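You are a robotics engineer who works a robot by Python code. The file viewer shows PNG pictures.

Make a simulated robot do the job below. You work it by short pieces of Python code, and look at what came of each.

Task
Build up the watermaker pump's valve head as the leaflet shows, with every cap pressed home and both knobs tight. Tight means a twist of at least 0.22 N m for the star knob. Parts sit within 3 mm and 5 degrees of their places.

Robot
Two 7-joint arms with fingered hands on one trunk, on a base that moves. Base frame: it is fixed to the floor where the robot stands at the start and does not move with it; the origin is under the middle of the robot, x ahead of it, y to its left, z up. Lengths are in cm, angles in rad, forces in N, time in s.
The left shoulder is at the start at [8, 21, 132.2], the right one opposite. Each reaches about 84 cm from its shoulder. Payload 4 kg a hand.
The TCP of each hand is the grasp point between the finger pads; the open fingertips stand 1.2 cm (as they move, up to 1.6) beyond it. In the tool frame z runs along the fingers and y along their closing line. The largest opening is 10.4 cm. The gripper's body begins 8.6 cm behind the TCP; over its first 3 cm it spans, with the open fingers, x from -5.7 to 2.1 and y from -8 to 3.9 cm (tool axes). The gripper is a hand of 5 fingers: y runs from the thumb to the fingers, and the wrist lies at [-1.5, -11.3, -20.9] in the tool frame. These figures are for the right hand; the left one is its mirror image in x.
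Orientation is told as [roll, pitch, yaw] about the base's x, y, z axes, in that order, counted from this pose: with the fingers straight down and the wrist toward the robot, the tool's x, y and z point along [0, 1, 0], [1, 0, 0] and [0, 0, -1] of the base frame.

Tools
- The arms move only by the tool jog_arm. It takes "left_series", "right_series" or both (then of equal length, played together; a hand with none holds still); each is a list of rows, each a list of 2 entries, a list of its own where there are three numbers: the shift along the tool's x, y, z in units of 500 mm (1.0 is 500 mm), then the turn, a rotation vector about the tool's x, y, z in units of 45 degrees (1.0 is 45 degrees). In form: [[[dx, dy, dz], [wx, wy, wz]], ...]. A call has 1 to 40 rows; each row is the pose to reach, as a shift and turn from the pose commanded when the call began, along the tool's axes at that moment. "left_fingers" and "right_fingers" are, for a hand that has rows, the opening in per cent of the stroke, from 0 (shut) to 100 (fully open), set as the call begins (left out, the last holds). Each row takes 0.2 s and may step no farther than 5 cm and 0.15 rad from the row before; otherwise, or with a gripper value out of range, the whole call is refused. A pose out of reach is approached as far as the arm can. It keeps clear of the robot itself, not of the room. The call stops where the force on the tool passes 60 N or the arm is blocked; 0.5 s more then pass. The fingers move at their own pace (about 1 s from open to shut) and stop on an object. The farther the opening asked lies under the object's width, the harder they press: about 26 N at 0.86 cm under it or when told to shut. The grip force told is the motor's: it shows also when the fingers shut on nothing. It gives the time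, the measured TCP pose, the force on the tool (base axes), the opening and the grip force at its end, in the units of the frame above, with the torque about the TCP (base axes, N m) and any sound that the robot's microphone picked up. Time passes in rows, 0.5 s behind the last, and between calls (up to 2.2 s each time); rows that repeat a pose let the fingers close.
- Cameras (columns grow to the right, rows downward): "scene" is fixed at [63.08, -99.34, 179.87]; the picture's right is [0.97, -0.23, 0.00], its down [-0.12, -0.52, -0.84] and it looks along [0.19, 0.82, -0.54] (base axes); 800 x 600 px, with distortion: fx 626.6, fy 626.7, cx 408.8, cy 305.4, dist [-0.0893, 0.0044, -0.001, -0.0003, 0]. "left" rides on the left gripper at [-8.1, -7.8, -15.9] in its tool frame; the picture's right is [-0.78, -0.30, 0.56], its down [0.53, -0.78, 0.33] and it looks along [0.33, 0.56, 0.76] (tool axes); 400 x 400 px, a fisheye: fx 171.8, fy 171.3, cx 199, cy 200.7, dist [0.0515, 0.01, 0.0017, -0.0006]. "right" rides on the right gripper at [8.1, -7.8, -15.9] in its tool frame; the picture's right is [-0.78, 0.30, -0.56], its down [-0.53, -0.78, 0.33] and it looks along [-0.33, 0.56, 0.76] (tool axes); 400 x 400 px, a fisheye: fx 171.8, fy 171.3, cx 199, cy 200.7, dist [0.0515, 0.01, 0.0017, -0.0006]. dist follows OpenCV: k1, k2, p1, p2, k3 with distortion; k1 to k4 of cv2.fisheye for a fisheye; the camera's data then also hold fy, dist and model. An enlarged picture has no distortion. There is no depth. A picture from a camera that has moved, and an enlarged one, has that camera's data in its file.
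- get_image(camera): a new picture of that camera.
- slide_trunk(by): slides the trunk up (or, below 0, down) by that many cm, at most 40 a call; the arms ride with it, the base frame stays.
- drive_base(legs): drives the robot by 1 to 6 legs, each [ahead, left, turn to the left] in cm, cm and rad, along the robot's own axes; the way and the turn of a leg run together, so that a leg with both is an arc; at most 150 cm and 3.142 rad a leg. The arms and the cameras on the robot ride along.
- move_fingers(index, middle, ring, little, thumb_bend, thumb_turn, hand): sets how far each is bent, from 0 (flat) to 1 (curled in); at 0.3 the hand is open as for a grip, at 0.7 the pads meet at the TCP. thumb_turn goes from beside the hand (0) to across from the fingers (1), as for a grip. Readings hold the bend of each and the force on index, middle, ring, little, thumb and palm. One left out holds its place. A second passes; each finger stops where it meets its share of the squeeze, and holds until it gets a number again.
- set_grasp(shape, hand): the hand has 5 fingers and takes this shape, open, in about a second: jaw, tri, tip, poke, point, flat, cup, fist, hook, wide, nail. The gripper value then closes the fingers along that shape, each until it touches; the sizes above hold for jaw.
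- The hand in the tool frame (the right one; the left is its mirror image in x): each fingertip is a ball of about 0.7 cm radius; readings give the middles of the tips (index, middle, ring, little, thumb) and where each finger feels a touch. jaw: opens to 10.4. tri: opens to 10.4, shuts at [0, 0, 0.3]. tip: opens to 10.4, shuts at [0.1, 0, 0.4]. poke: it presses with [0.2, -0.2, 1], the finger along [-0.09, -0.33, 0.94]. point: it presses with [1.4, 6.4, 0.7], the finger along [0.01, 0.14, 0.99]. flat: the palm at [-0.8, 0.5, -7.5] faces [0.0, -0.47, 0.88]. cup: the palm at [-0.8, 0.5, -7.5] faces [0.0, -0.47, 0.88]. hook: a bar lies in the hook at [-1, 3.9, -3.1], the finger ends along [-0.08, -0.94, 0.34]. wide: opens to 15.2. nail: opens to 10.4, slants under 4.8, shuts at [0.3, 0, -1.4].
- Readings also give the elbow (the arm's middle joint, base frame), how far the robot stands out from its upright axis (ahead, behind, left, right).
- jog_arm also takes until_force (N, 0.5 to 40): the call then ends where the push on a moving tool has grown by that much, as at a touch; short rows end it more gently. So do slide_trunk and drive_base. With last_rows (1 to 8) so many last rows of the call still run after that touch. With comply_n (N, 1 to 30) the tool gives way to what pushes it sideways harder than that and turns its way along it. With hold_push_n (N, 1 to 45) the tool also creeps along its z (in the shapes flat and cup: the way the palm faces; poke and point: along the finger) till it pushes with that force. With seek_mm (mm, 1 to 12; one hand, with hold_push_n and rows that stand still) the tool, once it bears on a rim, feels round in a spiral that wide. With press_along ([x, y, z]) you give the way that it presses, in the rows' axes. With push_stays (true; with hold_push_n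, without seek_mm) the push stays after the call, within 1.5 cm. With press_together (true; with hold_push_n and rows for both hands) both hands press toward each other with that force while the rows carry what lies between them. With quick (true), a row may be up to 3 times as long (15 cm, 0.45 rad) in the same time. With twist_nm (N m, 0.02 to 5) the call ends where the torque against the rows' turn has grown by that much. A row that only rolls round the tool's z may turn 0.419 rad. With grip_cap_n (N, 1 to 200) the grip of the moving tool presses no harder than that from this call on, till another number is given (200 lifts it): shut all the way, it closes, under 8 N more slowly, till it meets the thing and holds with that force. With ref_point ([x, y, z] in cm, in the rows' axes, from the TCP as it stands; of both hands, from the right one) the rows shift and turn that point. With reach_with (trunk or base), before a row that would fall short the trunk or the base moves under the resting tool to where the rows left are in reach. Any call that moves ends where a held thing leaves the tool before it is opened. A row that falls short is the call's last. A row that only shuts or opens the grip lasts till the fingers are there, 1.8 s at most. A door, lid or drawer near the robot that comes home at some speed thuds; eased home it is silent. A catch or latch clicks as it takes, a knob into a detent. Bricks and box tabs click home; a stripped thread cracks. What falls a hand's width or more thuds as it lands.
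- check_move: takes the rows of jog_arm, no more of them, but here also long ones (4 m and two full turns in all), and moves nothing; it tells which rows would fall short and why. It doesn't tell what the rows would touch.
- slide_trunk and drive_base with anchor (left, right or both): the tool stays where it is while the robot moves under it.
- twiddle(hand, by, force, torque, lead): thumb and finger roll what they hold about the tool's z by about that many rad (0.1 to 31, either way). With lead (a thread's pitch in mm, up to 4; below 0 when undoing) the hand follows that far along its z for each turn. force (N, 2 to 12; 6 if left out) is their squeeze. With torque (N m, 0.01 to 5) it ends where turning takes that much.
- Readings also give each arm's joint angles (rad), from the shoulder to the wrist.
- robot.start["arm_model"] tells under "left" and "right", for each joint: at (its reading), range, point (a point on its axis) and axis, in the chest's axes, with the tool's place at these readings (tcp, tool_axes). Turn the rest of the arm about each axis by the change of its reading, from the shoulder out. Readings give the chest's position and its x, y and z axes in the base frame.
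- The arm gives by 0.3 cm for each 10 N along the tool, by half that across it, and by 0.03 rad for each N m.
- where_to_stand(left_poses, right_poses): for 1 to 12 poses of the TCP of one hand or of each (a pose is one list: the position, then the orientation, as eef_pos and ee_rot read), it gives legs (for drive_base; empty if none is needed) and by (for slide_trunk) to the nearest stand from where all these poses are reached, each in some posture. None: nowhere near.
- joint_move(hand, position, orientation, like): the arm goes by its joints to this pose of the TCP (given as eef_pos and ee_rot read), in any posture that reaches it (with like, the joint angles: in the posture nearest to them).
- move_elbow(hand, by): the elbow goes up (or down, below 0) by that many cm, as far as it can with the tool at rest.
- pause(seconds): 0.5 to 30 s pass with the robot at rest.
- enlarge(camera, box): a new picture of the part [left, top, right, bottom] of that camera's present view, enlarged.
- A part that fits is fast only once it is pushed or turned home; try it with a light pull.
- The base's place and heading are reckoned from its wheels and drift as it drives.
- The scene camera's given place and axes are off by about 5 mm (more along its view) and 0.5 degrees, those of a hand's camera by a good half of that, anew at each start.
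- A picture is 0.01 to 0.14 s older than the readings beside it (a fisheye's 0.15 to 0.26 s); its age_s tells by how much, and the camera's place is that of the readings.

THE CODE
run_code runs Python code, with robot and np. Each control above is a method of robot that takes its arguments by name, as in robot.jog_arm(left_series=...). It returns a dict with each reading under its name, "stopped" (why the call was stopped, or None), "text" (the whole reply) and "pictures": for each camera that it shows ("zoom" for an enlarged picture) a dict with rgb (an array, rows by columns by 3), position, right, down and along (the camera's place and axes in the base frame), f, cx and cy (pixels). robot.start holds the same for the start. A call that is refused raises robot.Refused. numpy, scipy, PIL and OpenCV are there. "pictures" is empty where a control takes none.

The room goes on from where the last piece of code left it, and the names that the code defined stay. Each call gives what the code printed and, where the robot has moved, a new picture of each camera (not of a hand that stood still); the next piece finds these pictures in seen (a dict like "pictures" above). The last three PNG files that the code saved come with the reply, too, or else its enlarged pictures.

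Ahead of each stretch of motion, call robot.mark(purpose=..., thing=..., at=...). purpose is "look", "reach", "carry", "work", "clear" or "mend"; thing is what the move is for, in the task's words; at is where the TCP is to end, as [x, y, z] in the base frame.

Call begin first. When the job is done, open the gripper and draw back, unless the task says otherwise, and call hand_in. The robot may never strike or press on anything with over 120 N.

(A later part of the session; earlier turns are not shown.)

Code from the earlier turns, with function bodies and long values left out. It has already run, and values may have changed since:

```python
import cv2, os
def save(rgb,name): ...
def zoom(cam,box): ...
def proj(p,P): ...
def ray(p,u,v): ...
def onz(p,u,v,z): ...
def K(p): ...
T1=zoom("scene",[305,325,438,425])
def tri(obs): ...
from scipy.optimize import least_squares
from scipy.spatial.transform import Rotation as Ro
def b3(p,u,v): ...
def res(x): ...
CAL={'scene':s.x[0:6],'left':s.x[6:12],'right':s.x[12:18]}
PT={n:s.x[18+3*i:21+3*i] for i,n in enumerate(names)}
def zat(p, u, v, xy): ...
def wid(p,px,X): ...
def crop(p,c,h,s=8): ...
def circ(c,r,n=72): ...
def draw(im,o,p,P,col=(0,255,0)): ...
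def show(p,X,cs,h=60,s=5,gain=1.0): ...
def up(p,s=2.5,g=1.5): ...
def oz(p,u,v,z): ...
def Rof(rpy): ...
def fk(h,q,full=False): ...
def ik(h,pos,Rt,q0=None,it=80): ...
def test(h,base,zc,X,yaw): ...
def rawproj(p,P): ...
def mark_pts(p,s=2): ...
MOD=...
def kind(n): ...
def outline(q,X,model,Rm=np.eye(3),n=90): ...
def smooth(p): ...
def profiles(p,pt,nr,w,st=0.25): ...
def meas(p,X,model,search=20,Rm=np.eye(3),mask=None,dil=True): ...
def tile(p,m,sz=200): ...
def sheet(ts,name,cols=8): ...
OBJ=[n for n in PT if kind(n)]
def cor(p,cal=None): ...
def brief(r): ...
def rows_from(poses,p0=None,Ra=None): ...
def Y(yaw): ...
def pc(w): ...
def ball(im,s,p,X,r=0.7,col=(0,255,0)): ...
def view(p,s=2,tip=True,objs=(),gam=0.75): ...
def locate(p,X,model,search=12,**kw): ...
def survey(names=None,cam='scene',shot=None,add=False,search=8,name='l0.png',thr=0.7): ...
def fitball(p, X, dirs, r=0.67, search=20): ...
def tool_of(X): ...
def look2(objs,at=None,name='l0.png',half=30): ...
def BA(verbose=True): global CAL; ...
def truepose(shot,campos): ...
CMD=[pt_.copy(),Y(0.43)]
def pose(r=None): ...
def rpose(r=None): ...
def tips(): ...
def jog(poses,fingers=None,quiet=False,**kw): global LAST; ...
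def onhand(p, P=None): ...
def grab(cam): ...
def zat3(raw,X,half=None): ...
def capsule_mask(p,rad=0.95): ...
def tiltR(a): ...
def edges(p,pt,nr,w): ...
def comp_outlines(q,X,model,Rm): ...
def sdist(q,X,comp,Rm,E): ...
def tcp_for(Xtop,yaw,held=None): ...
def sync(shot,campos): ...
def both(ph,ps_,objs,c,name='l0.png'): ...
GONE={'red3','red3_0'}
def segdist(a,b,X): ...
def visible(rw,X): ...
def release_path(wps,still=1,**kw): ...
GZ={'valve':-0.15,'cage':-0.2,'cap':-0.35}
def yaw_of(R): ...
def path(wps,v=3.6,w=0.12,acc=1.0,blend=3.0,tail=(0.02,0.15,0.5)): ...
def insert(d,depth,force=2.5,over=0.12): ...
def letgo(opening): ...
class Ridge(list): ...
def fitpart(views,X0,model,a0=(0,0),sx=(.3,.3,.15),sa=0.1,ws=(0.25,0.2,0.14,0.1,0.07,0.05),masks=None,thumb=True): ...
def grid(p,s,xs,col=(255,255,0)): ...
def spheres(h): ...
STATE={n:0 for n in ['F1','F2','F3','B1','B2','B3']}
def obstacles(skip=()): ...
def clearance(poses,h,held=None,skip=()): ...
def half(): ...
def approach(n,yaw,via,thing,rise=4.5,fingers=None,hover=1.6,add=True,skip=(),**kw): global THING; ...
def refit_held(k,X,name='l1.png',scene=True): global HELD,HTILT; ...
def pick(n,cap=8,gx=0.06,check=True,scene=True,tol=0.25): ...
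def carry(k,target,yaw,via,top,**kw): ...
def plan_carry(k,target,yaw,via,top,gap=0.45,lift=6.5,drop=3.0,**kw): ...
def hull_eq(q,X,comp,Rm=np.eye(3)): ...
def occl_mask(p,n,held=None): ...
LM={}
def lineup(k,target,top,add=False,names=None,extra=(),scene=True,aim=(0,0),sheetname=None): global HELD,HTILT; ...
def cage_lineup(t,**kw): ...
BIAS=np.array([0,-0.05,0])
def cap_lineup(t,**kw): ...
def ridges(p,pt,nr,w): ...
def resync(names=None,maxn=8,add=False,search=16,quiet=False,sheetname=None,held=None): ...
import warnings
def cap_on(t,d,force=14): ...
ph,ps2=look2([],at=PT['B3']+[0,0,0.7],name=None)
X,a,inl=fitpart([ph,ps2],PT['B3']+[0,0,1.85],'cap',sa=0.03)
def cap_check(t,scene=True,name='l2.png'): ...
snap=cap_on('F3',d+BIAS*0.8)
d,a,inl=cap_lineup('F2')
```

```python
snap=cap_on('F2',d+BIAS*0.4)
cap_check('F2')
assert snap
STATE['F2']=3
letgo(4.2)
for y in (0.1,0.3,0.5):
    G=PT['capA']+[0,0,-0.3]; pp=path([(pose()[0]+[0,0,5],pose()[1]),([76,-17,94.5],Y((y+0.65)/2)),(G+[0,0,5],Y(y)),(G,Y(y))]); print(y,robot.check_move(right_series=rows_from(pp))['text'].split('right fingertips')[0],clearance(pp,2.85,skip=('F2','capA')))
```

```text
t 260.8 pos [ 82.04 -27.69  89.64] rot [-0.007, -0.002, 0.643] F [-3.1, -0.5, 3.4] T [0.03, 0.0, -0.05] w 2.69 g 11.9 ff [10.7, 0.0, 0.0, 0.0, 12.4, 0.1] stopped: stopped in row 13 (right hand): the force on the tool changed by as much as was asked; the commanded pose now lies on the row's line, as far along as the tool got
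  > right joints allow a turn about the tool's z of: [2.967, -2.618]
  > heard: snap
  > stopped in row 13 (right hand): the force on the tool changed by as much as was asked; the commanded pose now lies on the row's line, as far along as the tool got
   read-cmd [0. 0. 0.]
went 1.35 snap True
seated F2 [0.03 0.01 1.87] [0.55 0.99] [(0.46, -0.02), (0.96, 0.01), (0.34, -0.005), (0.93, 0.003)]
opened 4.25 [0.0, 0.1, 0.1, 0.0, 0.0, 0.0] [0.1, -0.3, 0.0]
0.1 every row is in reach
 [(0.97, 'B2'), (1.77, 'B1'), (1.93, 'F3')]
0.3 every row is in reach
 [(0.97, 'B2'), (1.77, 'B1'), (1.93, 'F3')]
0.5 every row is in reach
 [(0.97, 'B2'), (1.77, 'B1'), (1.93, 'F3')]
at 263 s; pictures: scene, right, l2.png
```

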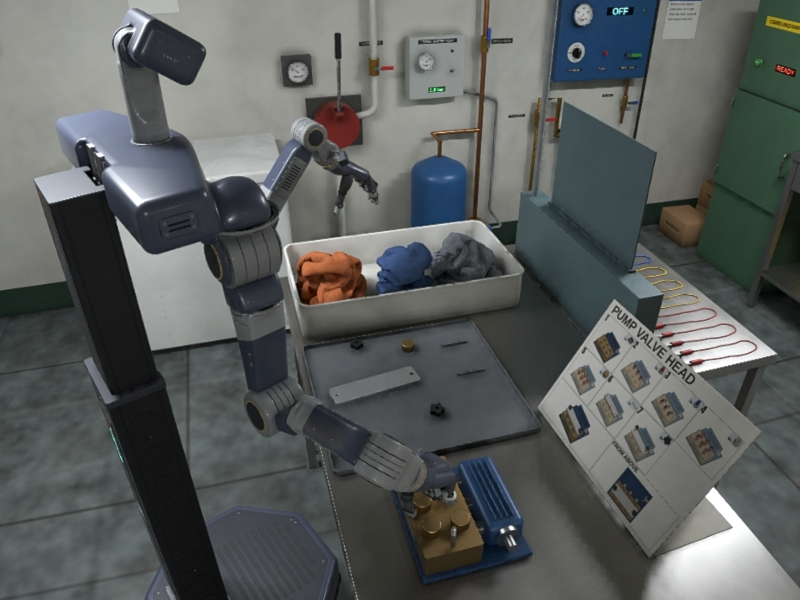

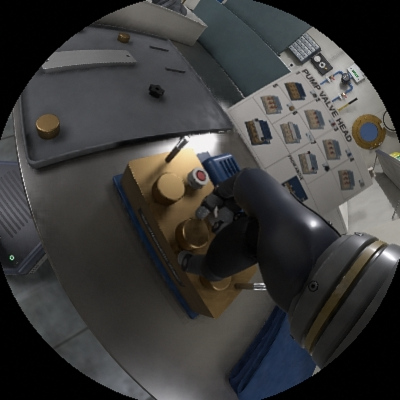

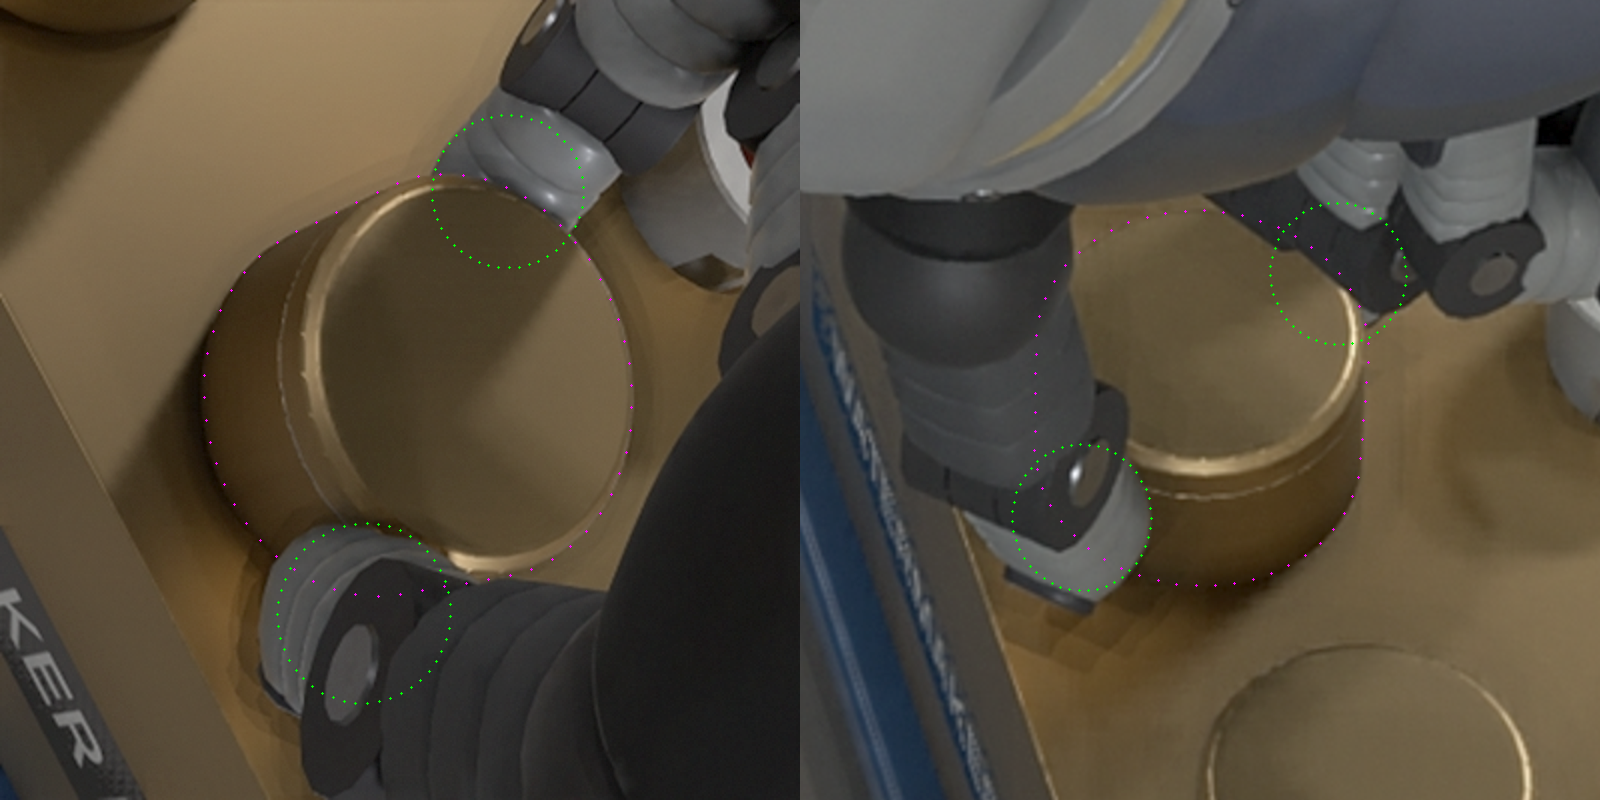

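```python
approach('capA',0.3,[([76,-17,94.5],Y(0.48))],"cap",skip=('F2',),rise=5)
pick('capA',cap=12,gx=0.02)
carry('cap','B2',0.78,[([78.5,-21.5,95.5],Y(0.6))],1.40,gap=0.45,drop=3.4,lift=9)
d,a,inl=cap_lineup('B2')
```

```text
clearance [(0.98, 'B2'), (1.77, 'B1'), (1.93, 'F3')] 16
t 266.7 pos [70.99 -6.24 85.66] rot [0.006, 0.009, 0.305] F [0.3, -0.5, 0.0] T [-0.02, 0.01, -0.02] w 4.27 g 0.0 ff [0.1, 0.0, 0.0, 0.0, 0.0, 0.0] stopped: None
  > right joints allow a turn about the tool's z of: [0.698, -1.571]
   read-cmd [-0.08 -0.07  0.  ]
joints [1.525, -0.845, -0.063, 2.101, 0.628, -1.192, -1.578] elbow [45.79, 13.95, 113.81] chest [41.16, 8.85, 132.26]
resync ['hole1', 'knob1', 'hole2', 'capF'] cost 1.1 moved [-0.13  0.04  0.01] [-0.1   2.23  2.42] read-true [ 0.05 -0.11 -0.01]
capA seen off [-0.03 -0.05  0.  ] 0.95
t 269.3 pos [71.07 -6.36 83.96] rot [0.002, 0.002, 0.306] F [1.4, -0.4, 0.2] T [0.02, -0.01, 0.02] w 2.98 g 11.7 ff [10.2, 0.1, 0.0, 0.0, 10.0, 0.0] stopped: None
  > right joints allow a turn about the tool's z of: [0.873, -1.571]
   read-cmd [ 0.02 -0.12 -0.1 ]
tips [0.05, 2.21, 0.37] [-0.02, -1.96, 0.15]
resync ['hole1', 'knob1', 'hole2', 'capF'] cost 0.8 moved [ 0.03 -0.15 -0.03] [-0.94 -0.08  0.31] read-true [-0.01  0.03 -0.07]
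held at [ 0.21  0.18 -0.38] tilt [-1.18  3.86] [(0.21, -0.009), (0.94, 0.003), (0.33, -0.008), (0.94, -0.012)]
clearance [(1.72, 'F2'), (1.91, 'B3'), (2.59, 'B1')] 17
every row is in reach
t 273.2 pos [ 87.25 -27.66  91.56] rot [-0.001, -0.006, 0.773] F [1.1, 0.4, -1.3] T [0.01, 0.0, -0.01] w 2.85 g 11.8 ff [10.6, 0.0, 0.0, 0.0, 10.5, 0.0] stopped: None
  > right joints allow a turn about the tool's z of: [2.967, -2.269]
   read-cmd [ 0.1  -0.09 -0.  ]
joints [1.424, 0.363, -0.105, 1.445, 0.71, -1.808, -1.497] elbow [61.7, -14.74, 103.65] chest [41.15, 8.64, 132.2]
resync ['gB1', 'S2', 'S1', 'knob1', 'hole2', 'capF'] cost 1.0 moved [ 0.03 -0.05  0.  ] [ 0.65 -1.59 -2.11] read-true [ 0.08 -0.04 -0.  ]
held [ 0.19  0.12 -0.42] tilt [-1.32  2.39] [(0.72, -0.001), (0.94, 0.01), (0.6, -0.014), (0.97, 0.001)] to go [-0.05  0.13 -0.49]
at 273 s; pictures: scene, right, l1.png, l0.png
```

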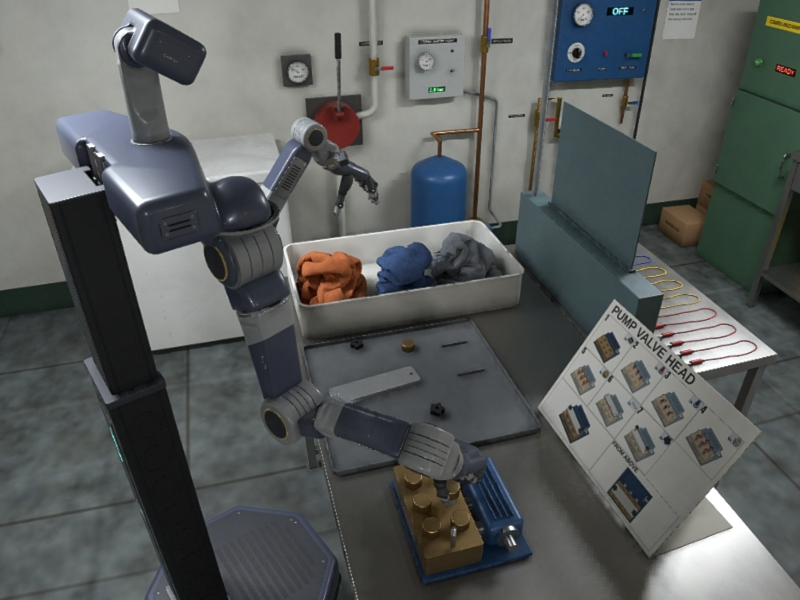

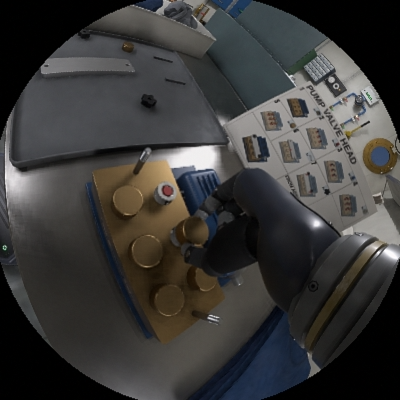

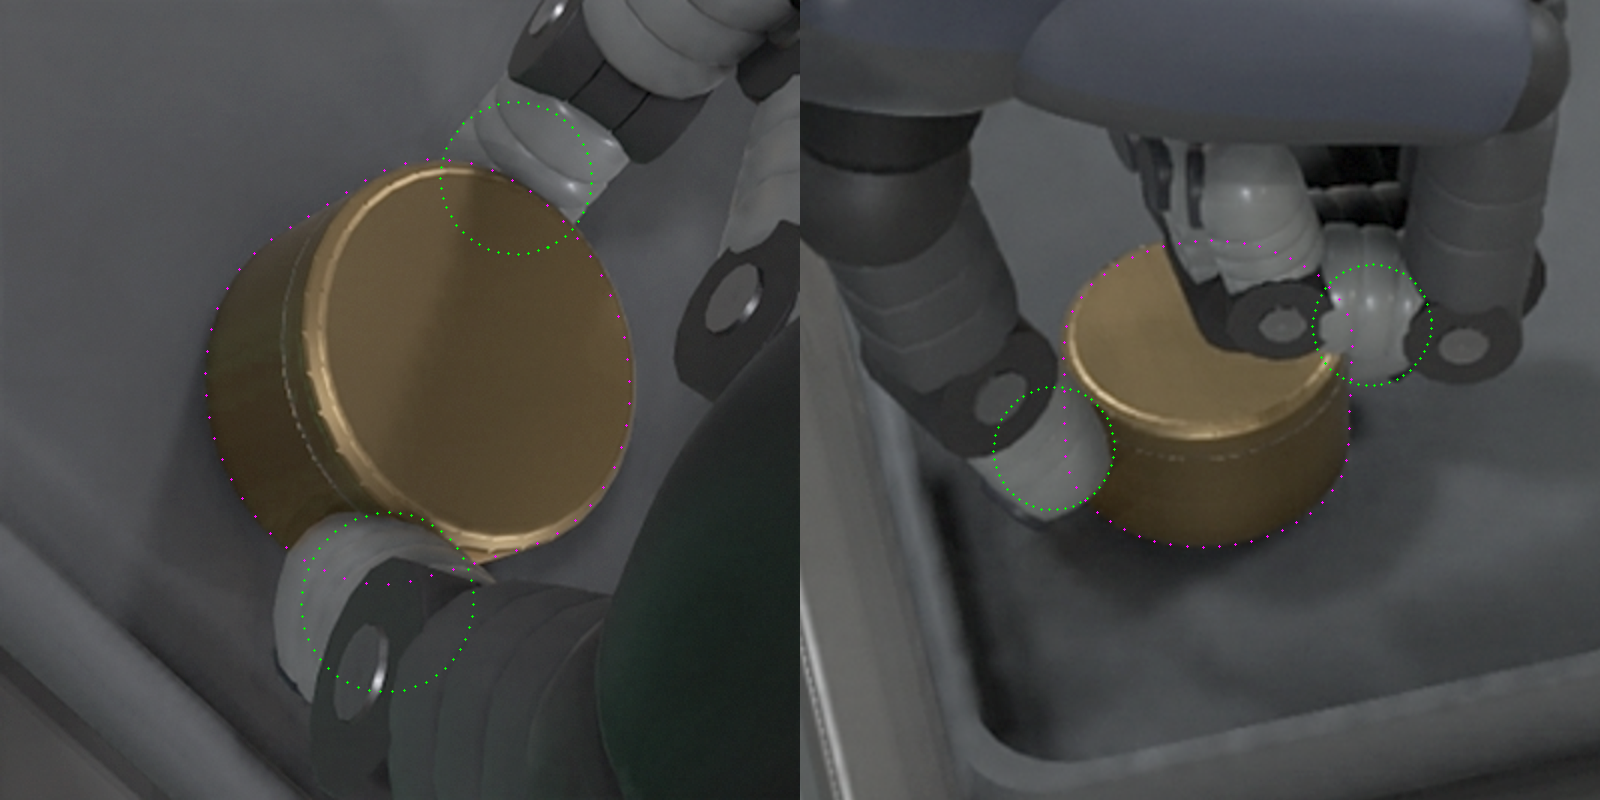

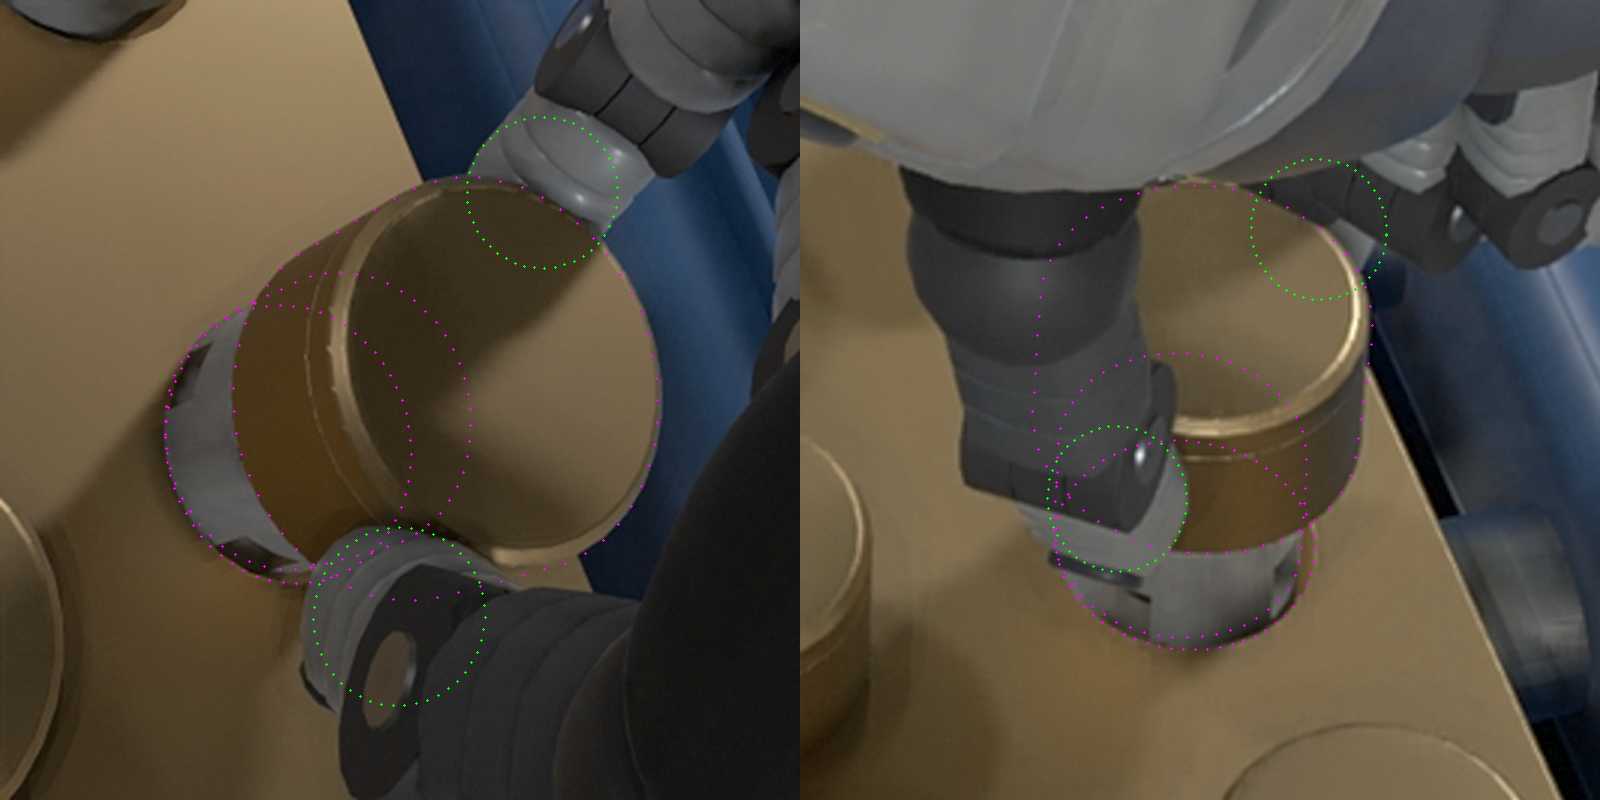

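```python
snap=cap_on('B2',d+BIAS)
cap_check('B2')
assert snap
STATE['B2']=3
letgo(4.2)
approach('capF',0.65,[([89,-14,95.3],Y(0.72))],"cap",skip=('B2',),rise=5.3)
pick('capF',cap=12,gx=0.02)
carry('cap','B1',0.78,[([89,-12,95.5],Y(0.75))],1.40,gap=0.45,drop=3.6)
d,a,inl=cap_lineup('B1')
```

```text
t 276.4 pos [ 87.12 -27.65  89.61] rot [-0.01, -0.011, 0.773] F [-1.0, -0.6, 2.7] T [0.02, -0.03, 0.02] w 2.84 g 11.7 ff [10.6, 0.0, 0.1, 0.1, 11.1, 0.0] stopped: stopped in row 13 (right hand): the force on the tool changed by as much as was asked; the commanded pose now lies on the row's line, as far along as the tool got
  > right joints allow a turn about the tool's z of: [3.142, -2.269]
  > heard: snap
  > stopped in row 13 (right hand): the force on the tool changed by as much as was asked; the commanded pose now lies on the row's line, as far along as the tool got
   read-cmd [0. 0. 0.]
went 1.46 snap True
seated B2 [ 0.03 -0.02  1.89] [0.37 1.27] [(0.74, -0.016), (0.94, 0.007), (0.43, -0.009), (0.85, 0.002)]
opened 4.26 [0.0, 0.1, 0.0, 0.1, 0.0, 0.0] [-0.6, 1.0, 0.1]
clearance [(1.15, 'F2'), (1.46, 'B3'), (1.61, 'F3')] 24
t 283.6 pos [91.32 25.96 85.65] rot [0.007, 0.009, 0.65] F [-1.1, 0.6, 0.1] T [-0.01, -0.02, 0.03] w 4.4 g 0.1 ff [0.0, 0.1, 0.0, 0.1, 0.0, 0.0] stopped: None
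  > right joints allow a turn about the tool's z of: [2.094, -1.92]
   read-cmd [-0.3  -0.01 -0.01]
joints [0.276, 0.365, -0.831, 1.353, 0.054, -0.995, 0.372] elbow [66.66, -7.33, 103.79] chest [41.19, 8.82, 132.15]
resync ['hole2', 'knob2'] cost 0.9 moved [-0.27  0.07 -0.02] [ 0.36  2.43 -0.15] read-true [-0.03 -0.08  0.01]
capF seen off [-0.   -0.03  0.  ] 0.85
t 286.2 pos [91.51 25.82 83.99] rot [0.008, -0.003, 0.651] F [1.0, -0.2, -0.1] T [0.0, -0.02, 0.02] w 2.92 g 12.0 ff [10.1, 0.1, 0.0, 0.1, 9.7, 0.1] stopped: None
  > right joints allow a turn about the tool's z of: [1.92, -1.92]
   read-cmd [-0.12 -0.11 -0.07]
tips [-0.05, 2.09, 0.4] [0.08, -2.08, 0.3]
resync ['hole2', 'knob2'] cost 0.7 moved [-0.1  -0.01  0.02] [ 1.54  0.61 -0.96] read-true [-0.02 -0.1  -0.08]
held at [-0.09  0.02 -0.31] tilt [0.29 4.57] [(0.56, -0.009), (1.0, 0.008), (0.21, -0.012), (1.0, -0.013)]
clearance [(1.64, 'F1'), (1.66, 'S1'), (2.17, 'B2')] 23
every row is in reach
t 291.5 pos [ 87.06 -21.61  91.76] rot [-0.004, -0.001, 0.786] F [-0.1, 0.0, -0.1] T [0.02, -0.01, 0.01] w 2.83 g 11.2 ff [10.2, 0.1, 0.1, 0.0, 9.8, 0.1] stopped: None
  > right joints allow a turn about the tool's z of: [2.618, -2.618]
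   read-cmd [0.24 0.12 0.12]
joints [1.363, 0.222, -0.154, 1.632, 0.7, -1.782, -1.393] elbow [59.42, -11.1, 102.38] chest [41.16, 8.6, 132.34]
resync ['S1', 'knob1', 'hole2'] cost 0.9 moved [0.28 0.09 0.17] [-0.69 -1.18  0.75] read-true [-0.04  0.03 -0.04]
held [-0.08 -0.09 -0.45] tilt [0.01 2.31] [(0.72, 0.002), (0.96, 0.002), (0.63, -0.004), (1.0, -0.001)] to go [-0.29  0.02 -0.75]
at 292 s; pictures: scene, right, l2.png, l1.png, l0.png
```

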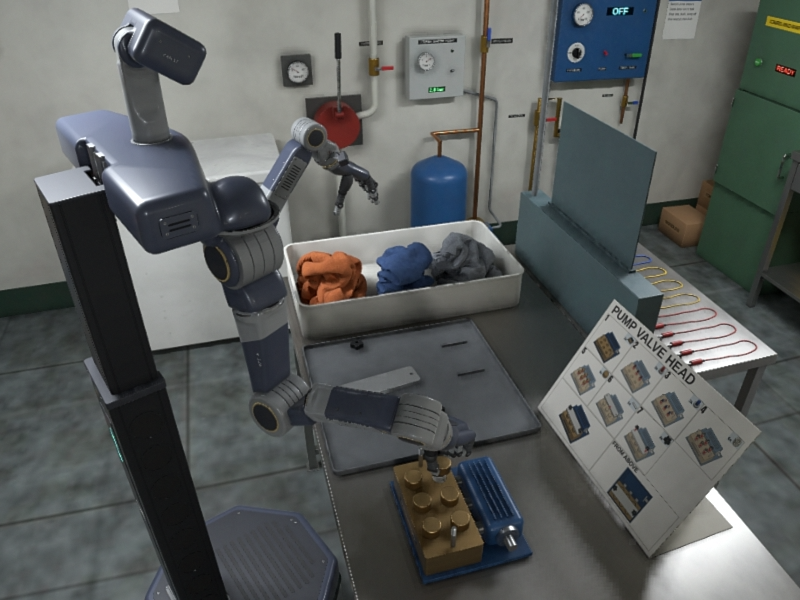

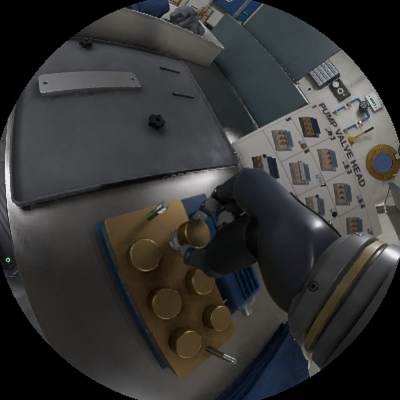

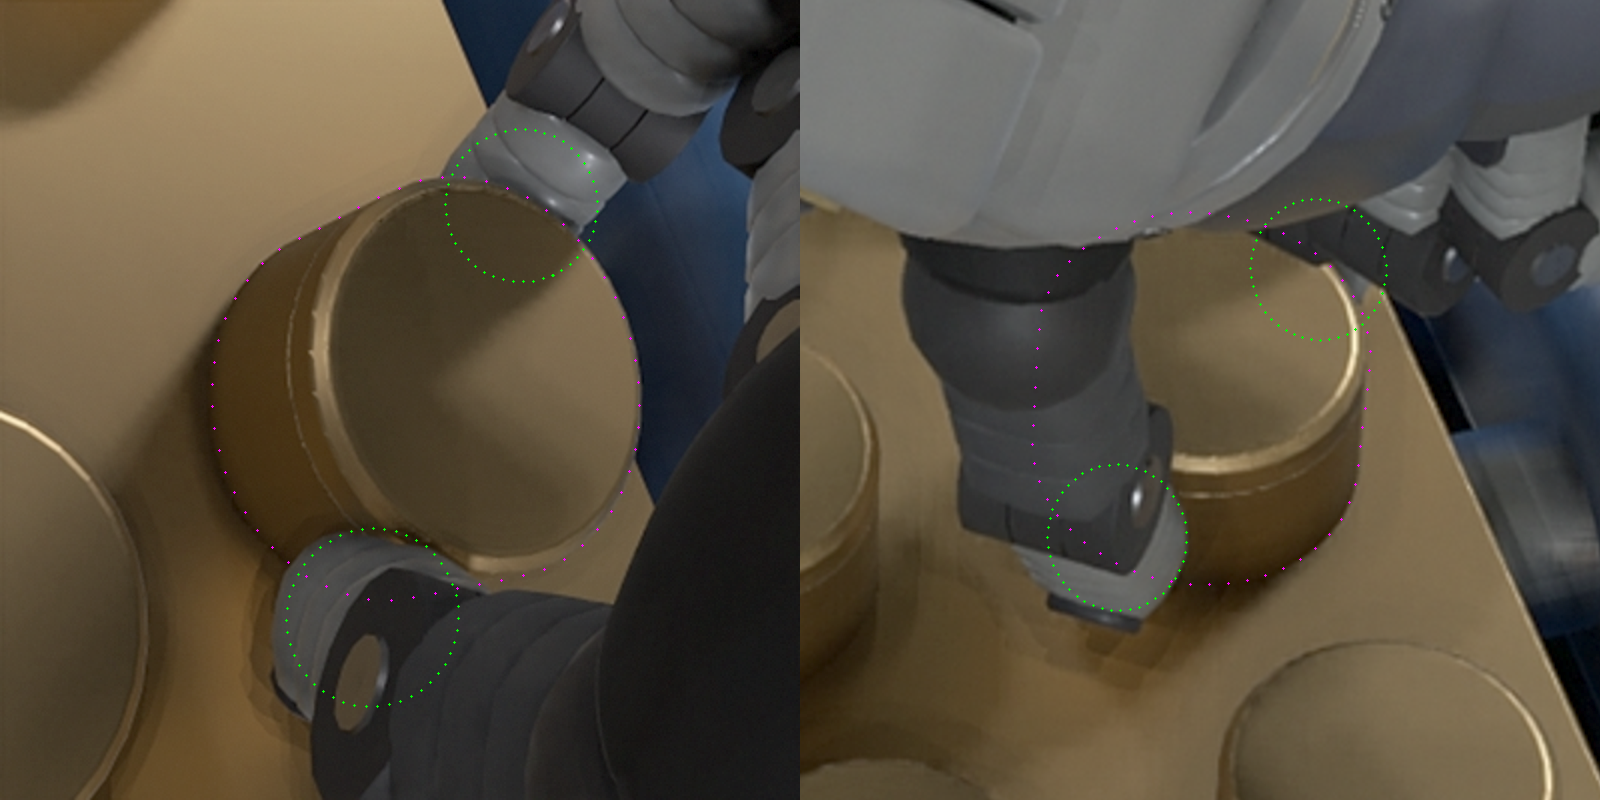

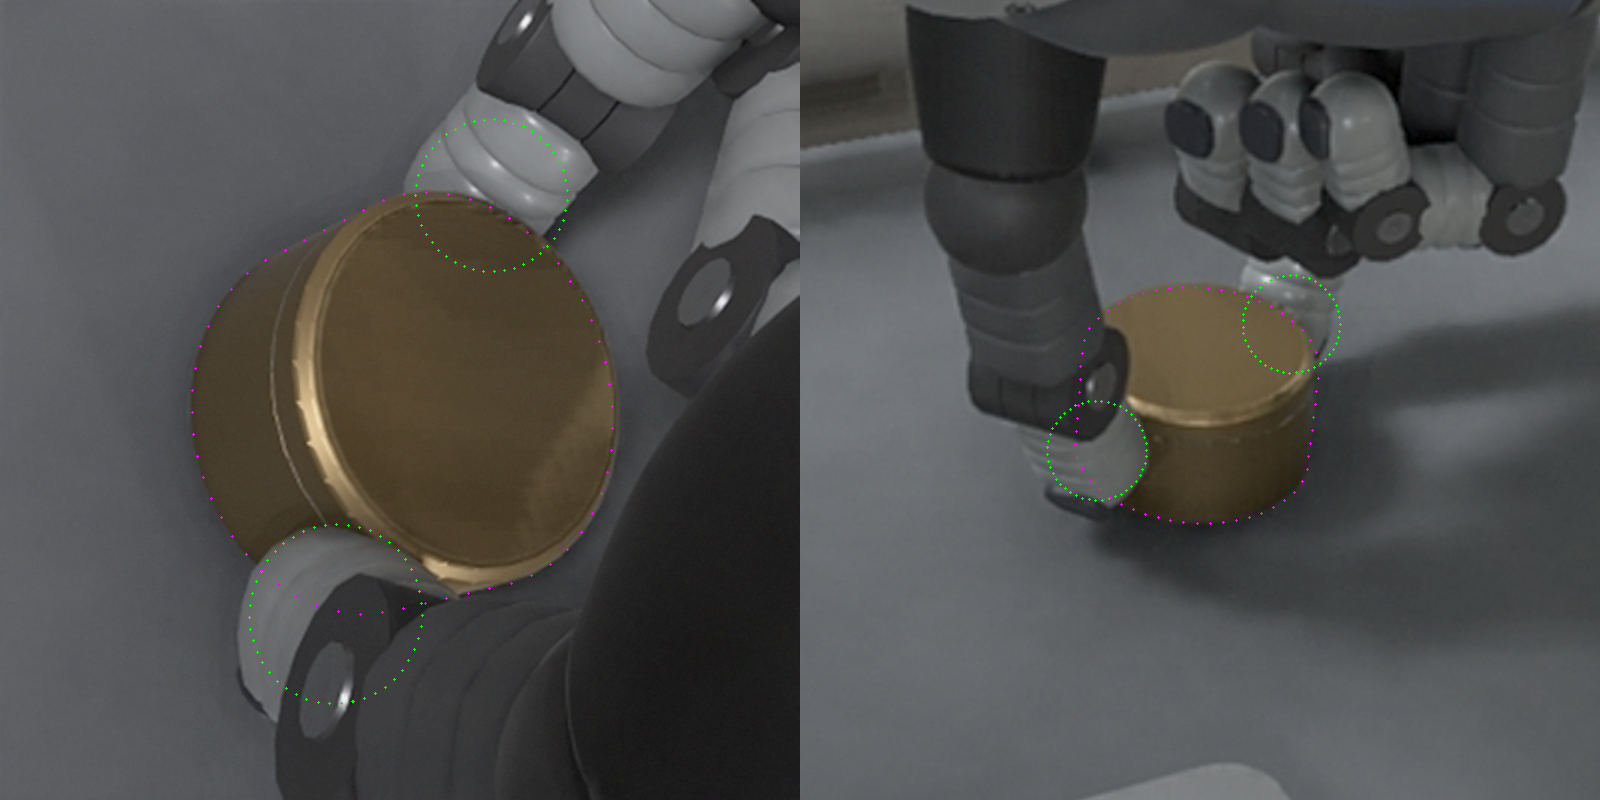

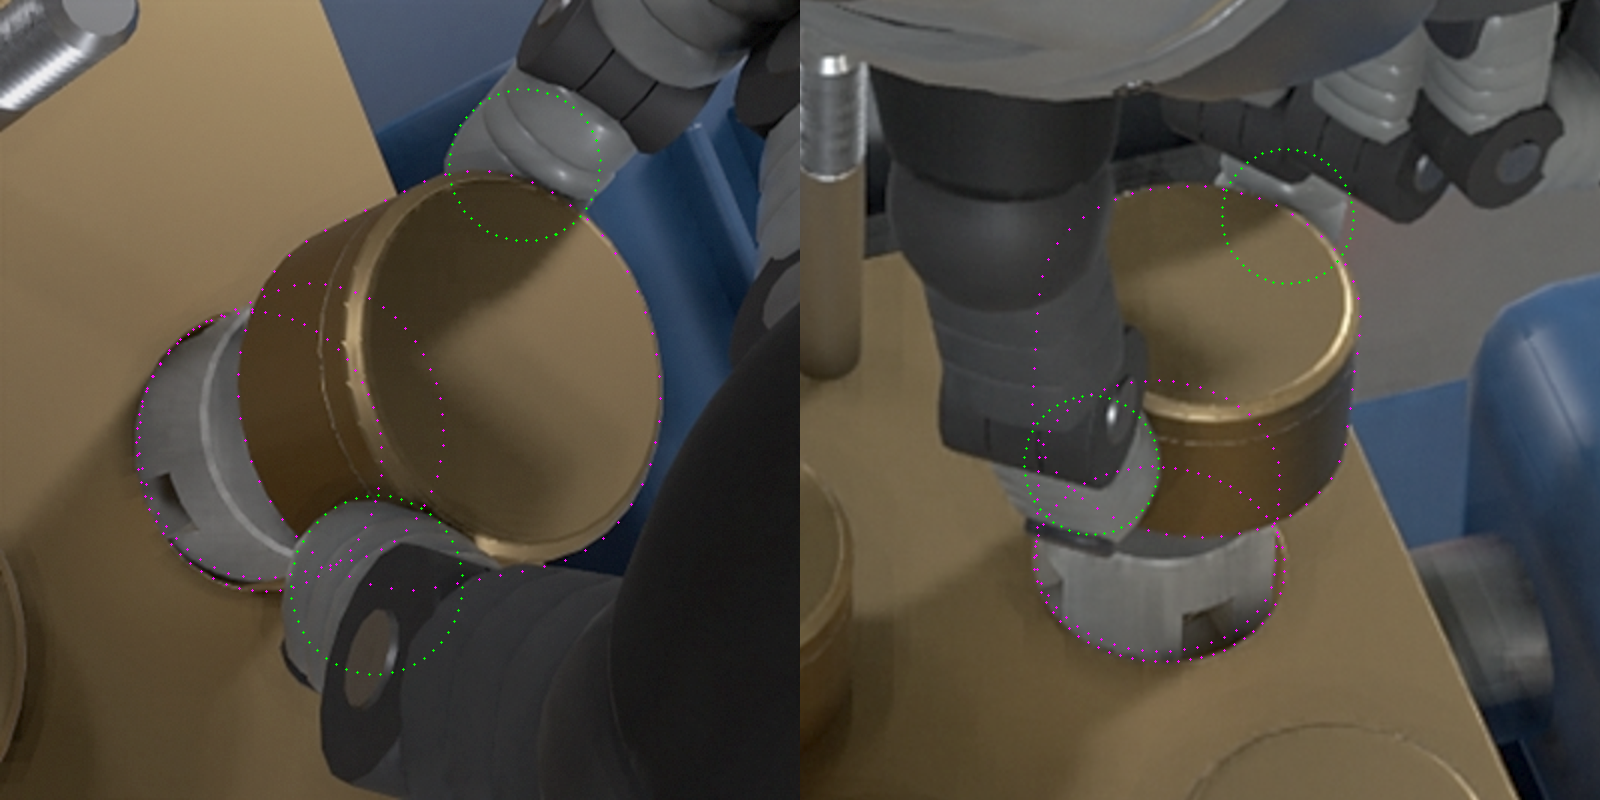

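```python
snap=cap_on('B1',d+BIAS*0.6)
cap_check('B1')
assert snap
STATE['B1']=3
def plate_pts(L,W,rc,n=10):
    P=[]
    for sx,sy,a0 in ((1,1,0),(-1,1,90),(-1,-1,180),(1,-1,270)):
        for a in np.radians(np.linspace(a0,a0+90,n)): P.append([sx*(L/2-rc)+rc*np.cos(a),sy*(W/2-rc)+rc*np.sin(a),0])
    return np.array(P)
def dense(P,step=0.25):
    P=np.vstack([P,P[:1]]); L=np.r_[0,np.cumsum(np.linalg.norm(np.diff(P,axis=0),axis=1))]; s=np.arange(0,L[-1],step)
    return np.stack([np.interp(s,L,P[:,j]) for j in range(3)],1)
PC=(PT['hole1']+PT['hole2'])/2; pa=np.arctan2(*(PT['hole2']-PT['hole1'])[1::-1]); print(PC,pa)
Rp=Ro.from_euler('z',pa).as_matrix()
for u,v in [(146,392),(185,470),(642,252),(691,322),(400,313),(420,408)]: print(Rp.T@(oz(T1,u,v,PC[2])-PC))
print('thick',PC[2]-zat(T1,420,431,oz(T1,420,408,PC[2])))
im=view(T1,2,tip=False)
for P in (dense(plate_pts(21.6,5.6,0.7)),dense(plate_pts(21.6,5.6,0.7))-[0,0,1.2]):
    for u,v in (proj(cor(T1),P@Rp.T+PC)+.5)*2-.5: cv2.circle(im,(int(round(u)),int(round(v))),1,(255,0,255),-1)
save(im[400:1100,200:1500],'l0.png')
```

```text
t 294.6 pos [ 86.67 -21.75  89.68] rot [-0.013, -0.004, 0.783] F [-0.6, -0.4, 3.1] T [0.0, 0.01, 0.0] w 2.79 g 12.1 ff [10.4, 0.0, 0.0, 0.0, 11.5, 0.0] stopped: stopped in row 13 (right hand): the force on the tool changed by as much as was asked; the commanded pose now lies on the row's line, as far along as the tool got
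  > right joints allow a turn about the tool's z of: [2.793, -2.618]
  > heard: snap
  > stopped in row 13 (right hand): the force on the tool changed by as much as was asked; the commanded pose now lies on the row's line, as far along as the tool got
   read-cmd [0. 0. 0.]
went 1.37 snap True
seated B1 [ 0.02 -0.03  1.9 ] [0.56 1.1 ] [(0.78, -0.007), (0.83, 0.008), (0.45, -0.005), (0.92, 0.003)]
[80.65 12.86 83.67] 0.19516439068770236
[-10.53   2.23   0.  ]
[-10.58  -2.61   0.  ]
[10.49  2.19  0.  ]
[10.44 -2.6   0.  ]
[0.14 2.63 0.  ]
[-1.22 -2.97  0.  ]
thick 1.165134259680542
at 295 s; pictures: scene, right, l2.png, l0.png
```

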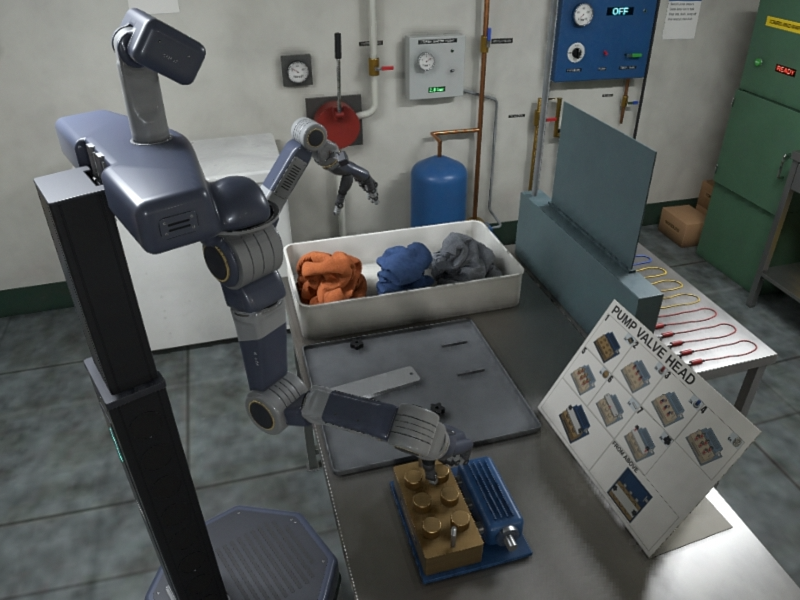

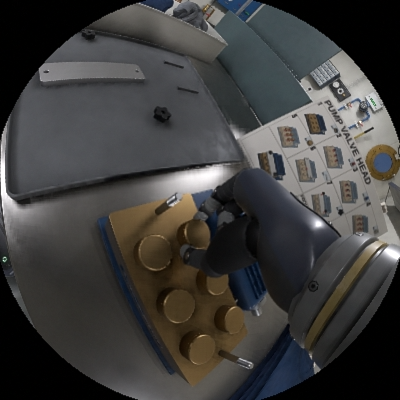

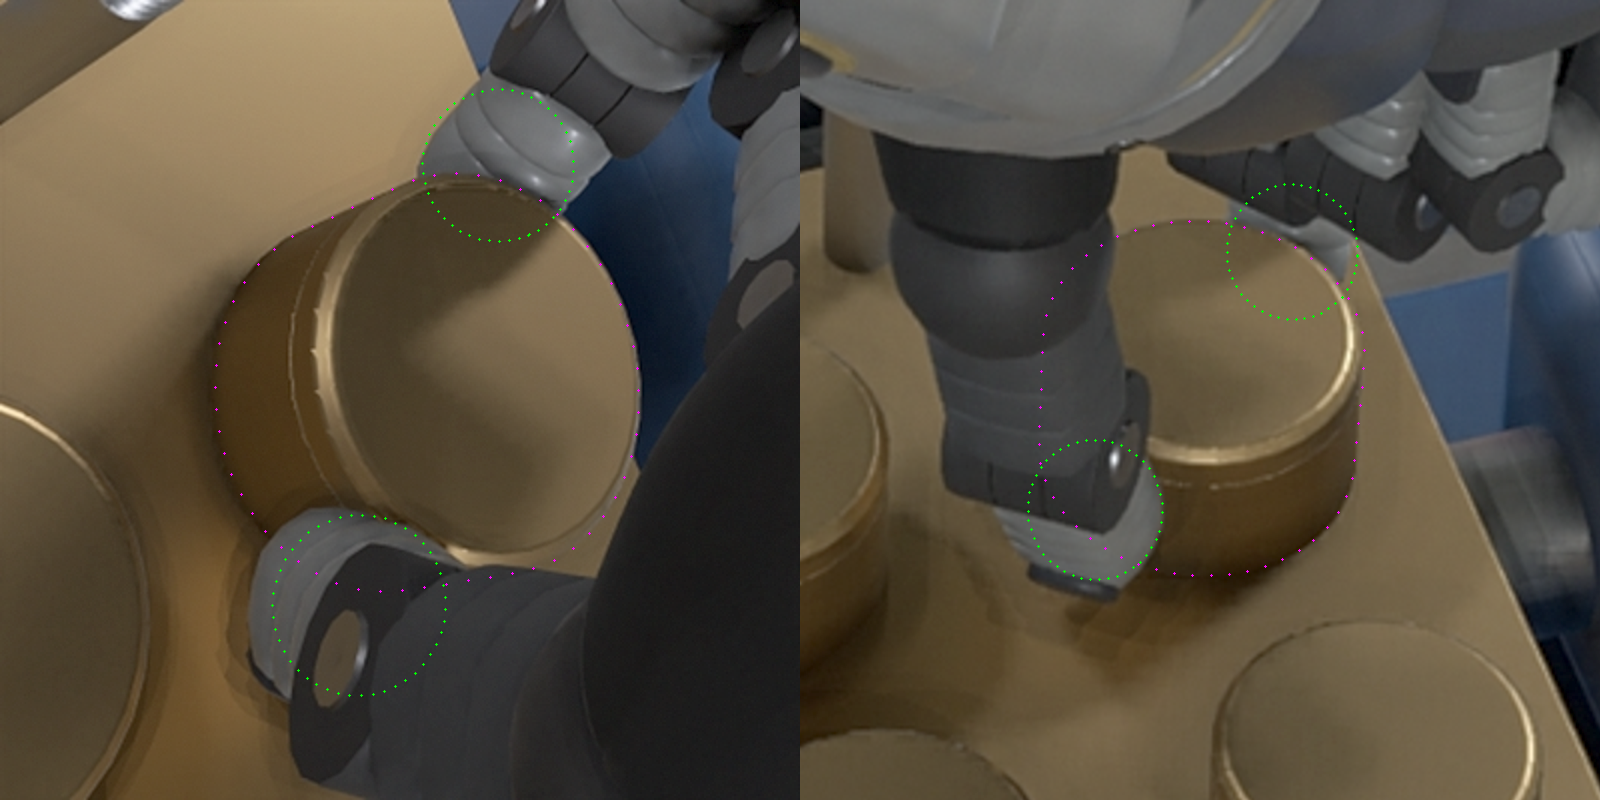

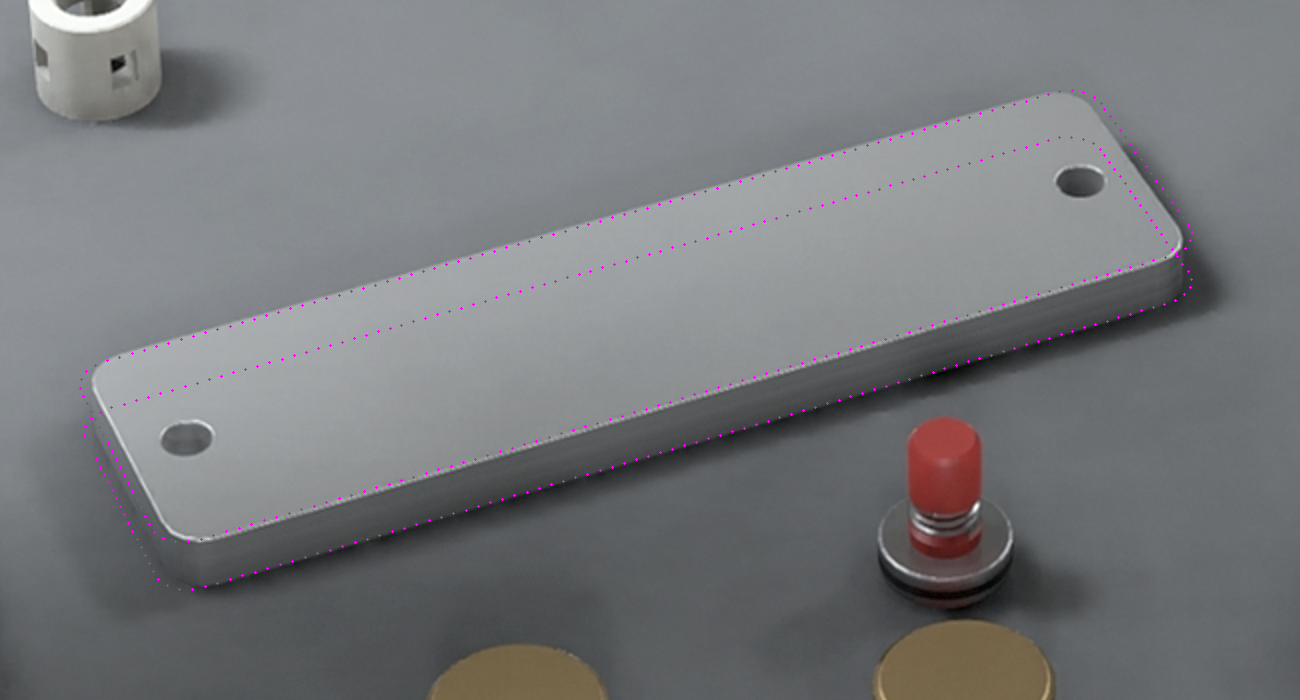

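```python
letgo(4.2)
THING="clamp plate"
yawP=pa+np.pi/2
p0,R=pose(); Hh=PC+[0,0,3.2]
pp=path([(p0+[0,0,5.5],R),([85.5,-10,95.3],Y(1.05)),(Hh+[0,0,3.5],Y(yawP)),(Hh,Y(yawP))],blend=3.5)
cl=clearance(pp,2.9,skip=('B1',)); ck=robot.check_move(right_series=rows_from(pp)); print(cl,len(pp),ck['text'])
assert cl[0][0]>0.25 and 'every row is in reach' in ck['text']
robot.mark(purpose="reach",thing=THING,at=[float(v) for v in PC])
r=jog(pp); print(r['right_joint angles'],r['right_elbow'])
LAST=robot.set_grasp(shape='tri',hand='right'); brief(LAST); print(LAST['right_fingertips'])
resync(['hole1','hole2','knob2'])
def plate_draw(im,p,s,C,Rm,col=(255,0,255),both_=True):
    P=dense(plate_pts(21.2,5.6,0.7)); Ps=[P]+[circ([sx*9.4,0,0],0.47,24) for sx in (1,-1)]
    for P in Ps:
        for u,v in (proj(cor(p),P@Rm.T+C)+.5)*s-.5:
            if abs(u)<5000 and abs(v)<5000: cv2.circle(im,(int(round(u)),int(round(v))),1,col,-1)
    return im
ph=zat3(grab('right'),PC,75); save(plate_draw(view(ph,2.5),ph,2.5,PC,Rp),'l0.png')
```

```text
opened 4.28 [0.0, 0.0, 0.0, 0.1, 0.0, 0.0] [0.0, 0.6, -0.3]
[(0.92, 'F1'), (0.97, 'S1'), (1.59, 'F2')] 19 every row is in reach
right fingertips at the last pose, as now bent (base frame): [[80.1, 15.6, 86.5], [81.6, 12.6, 91.7], [83.2, 12.6, 92.5], [84.4, 12.6, 93.1], [81.2, 10.0, 86.6]]
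t 301.1 pos [80.69 12.98 86.89] rot [0.009, -0.005, 1.765] F [-0.1, -0.4, 0.6] T [-0.02, -0.01, 0.04] w 4.26 g 0.1 ff [0.0, 0.0, 0.0, 0.0, 0.0, 0.0] stopped: None
  > right joints allow a turn about the tool's z of: [1.047, -2.793]
   read-cmd [0.04 0.12 0.02]
[0.705, 0.052, -0.618, 1.649, 0.675, -1.581, -1.374] [56.23, -8.05, 102.2]
t 302.0 pos [80.7  12.98 86.9 ] rot [0.008, -0.005, 1.765] F [-0.1, 0.5, 0.5] T [-0.03, 0.01, 0.03] w 9.28 g 0.1 ff [0.1, 0.0, 0.1, 0.0, 0.1, 0.0] stopped: None
[[0.81, 5.78, 0.27], [-0.92, 5.31, 0.34], [-2.57, -0.7, -5.56], [-3.61, -0.87, -6.16], [0.0, -5.86, 0.12]]
resync ['hole1', 'knob2'] cost 0.6 moved [-0.04  0.1   0.15] [1.26 1.78 0.09] read-true [ 0.09  0.02 -0.12]
at 302 s; pictures: scene, right, l0.png
```

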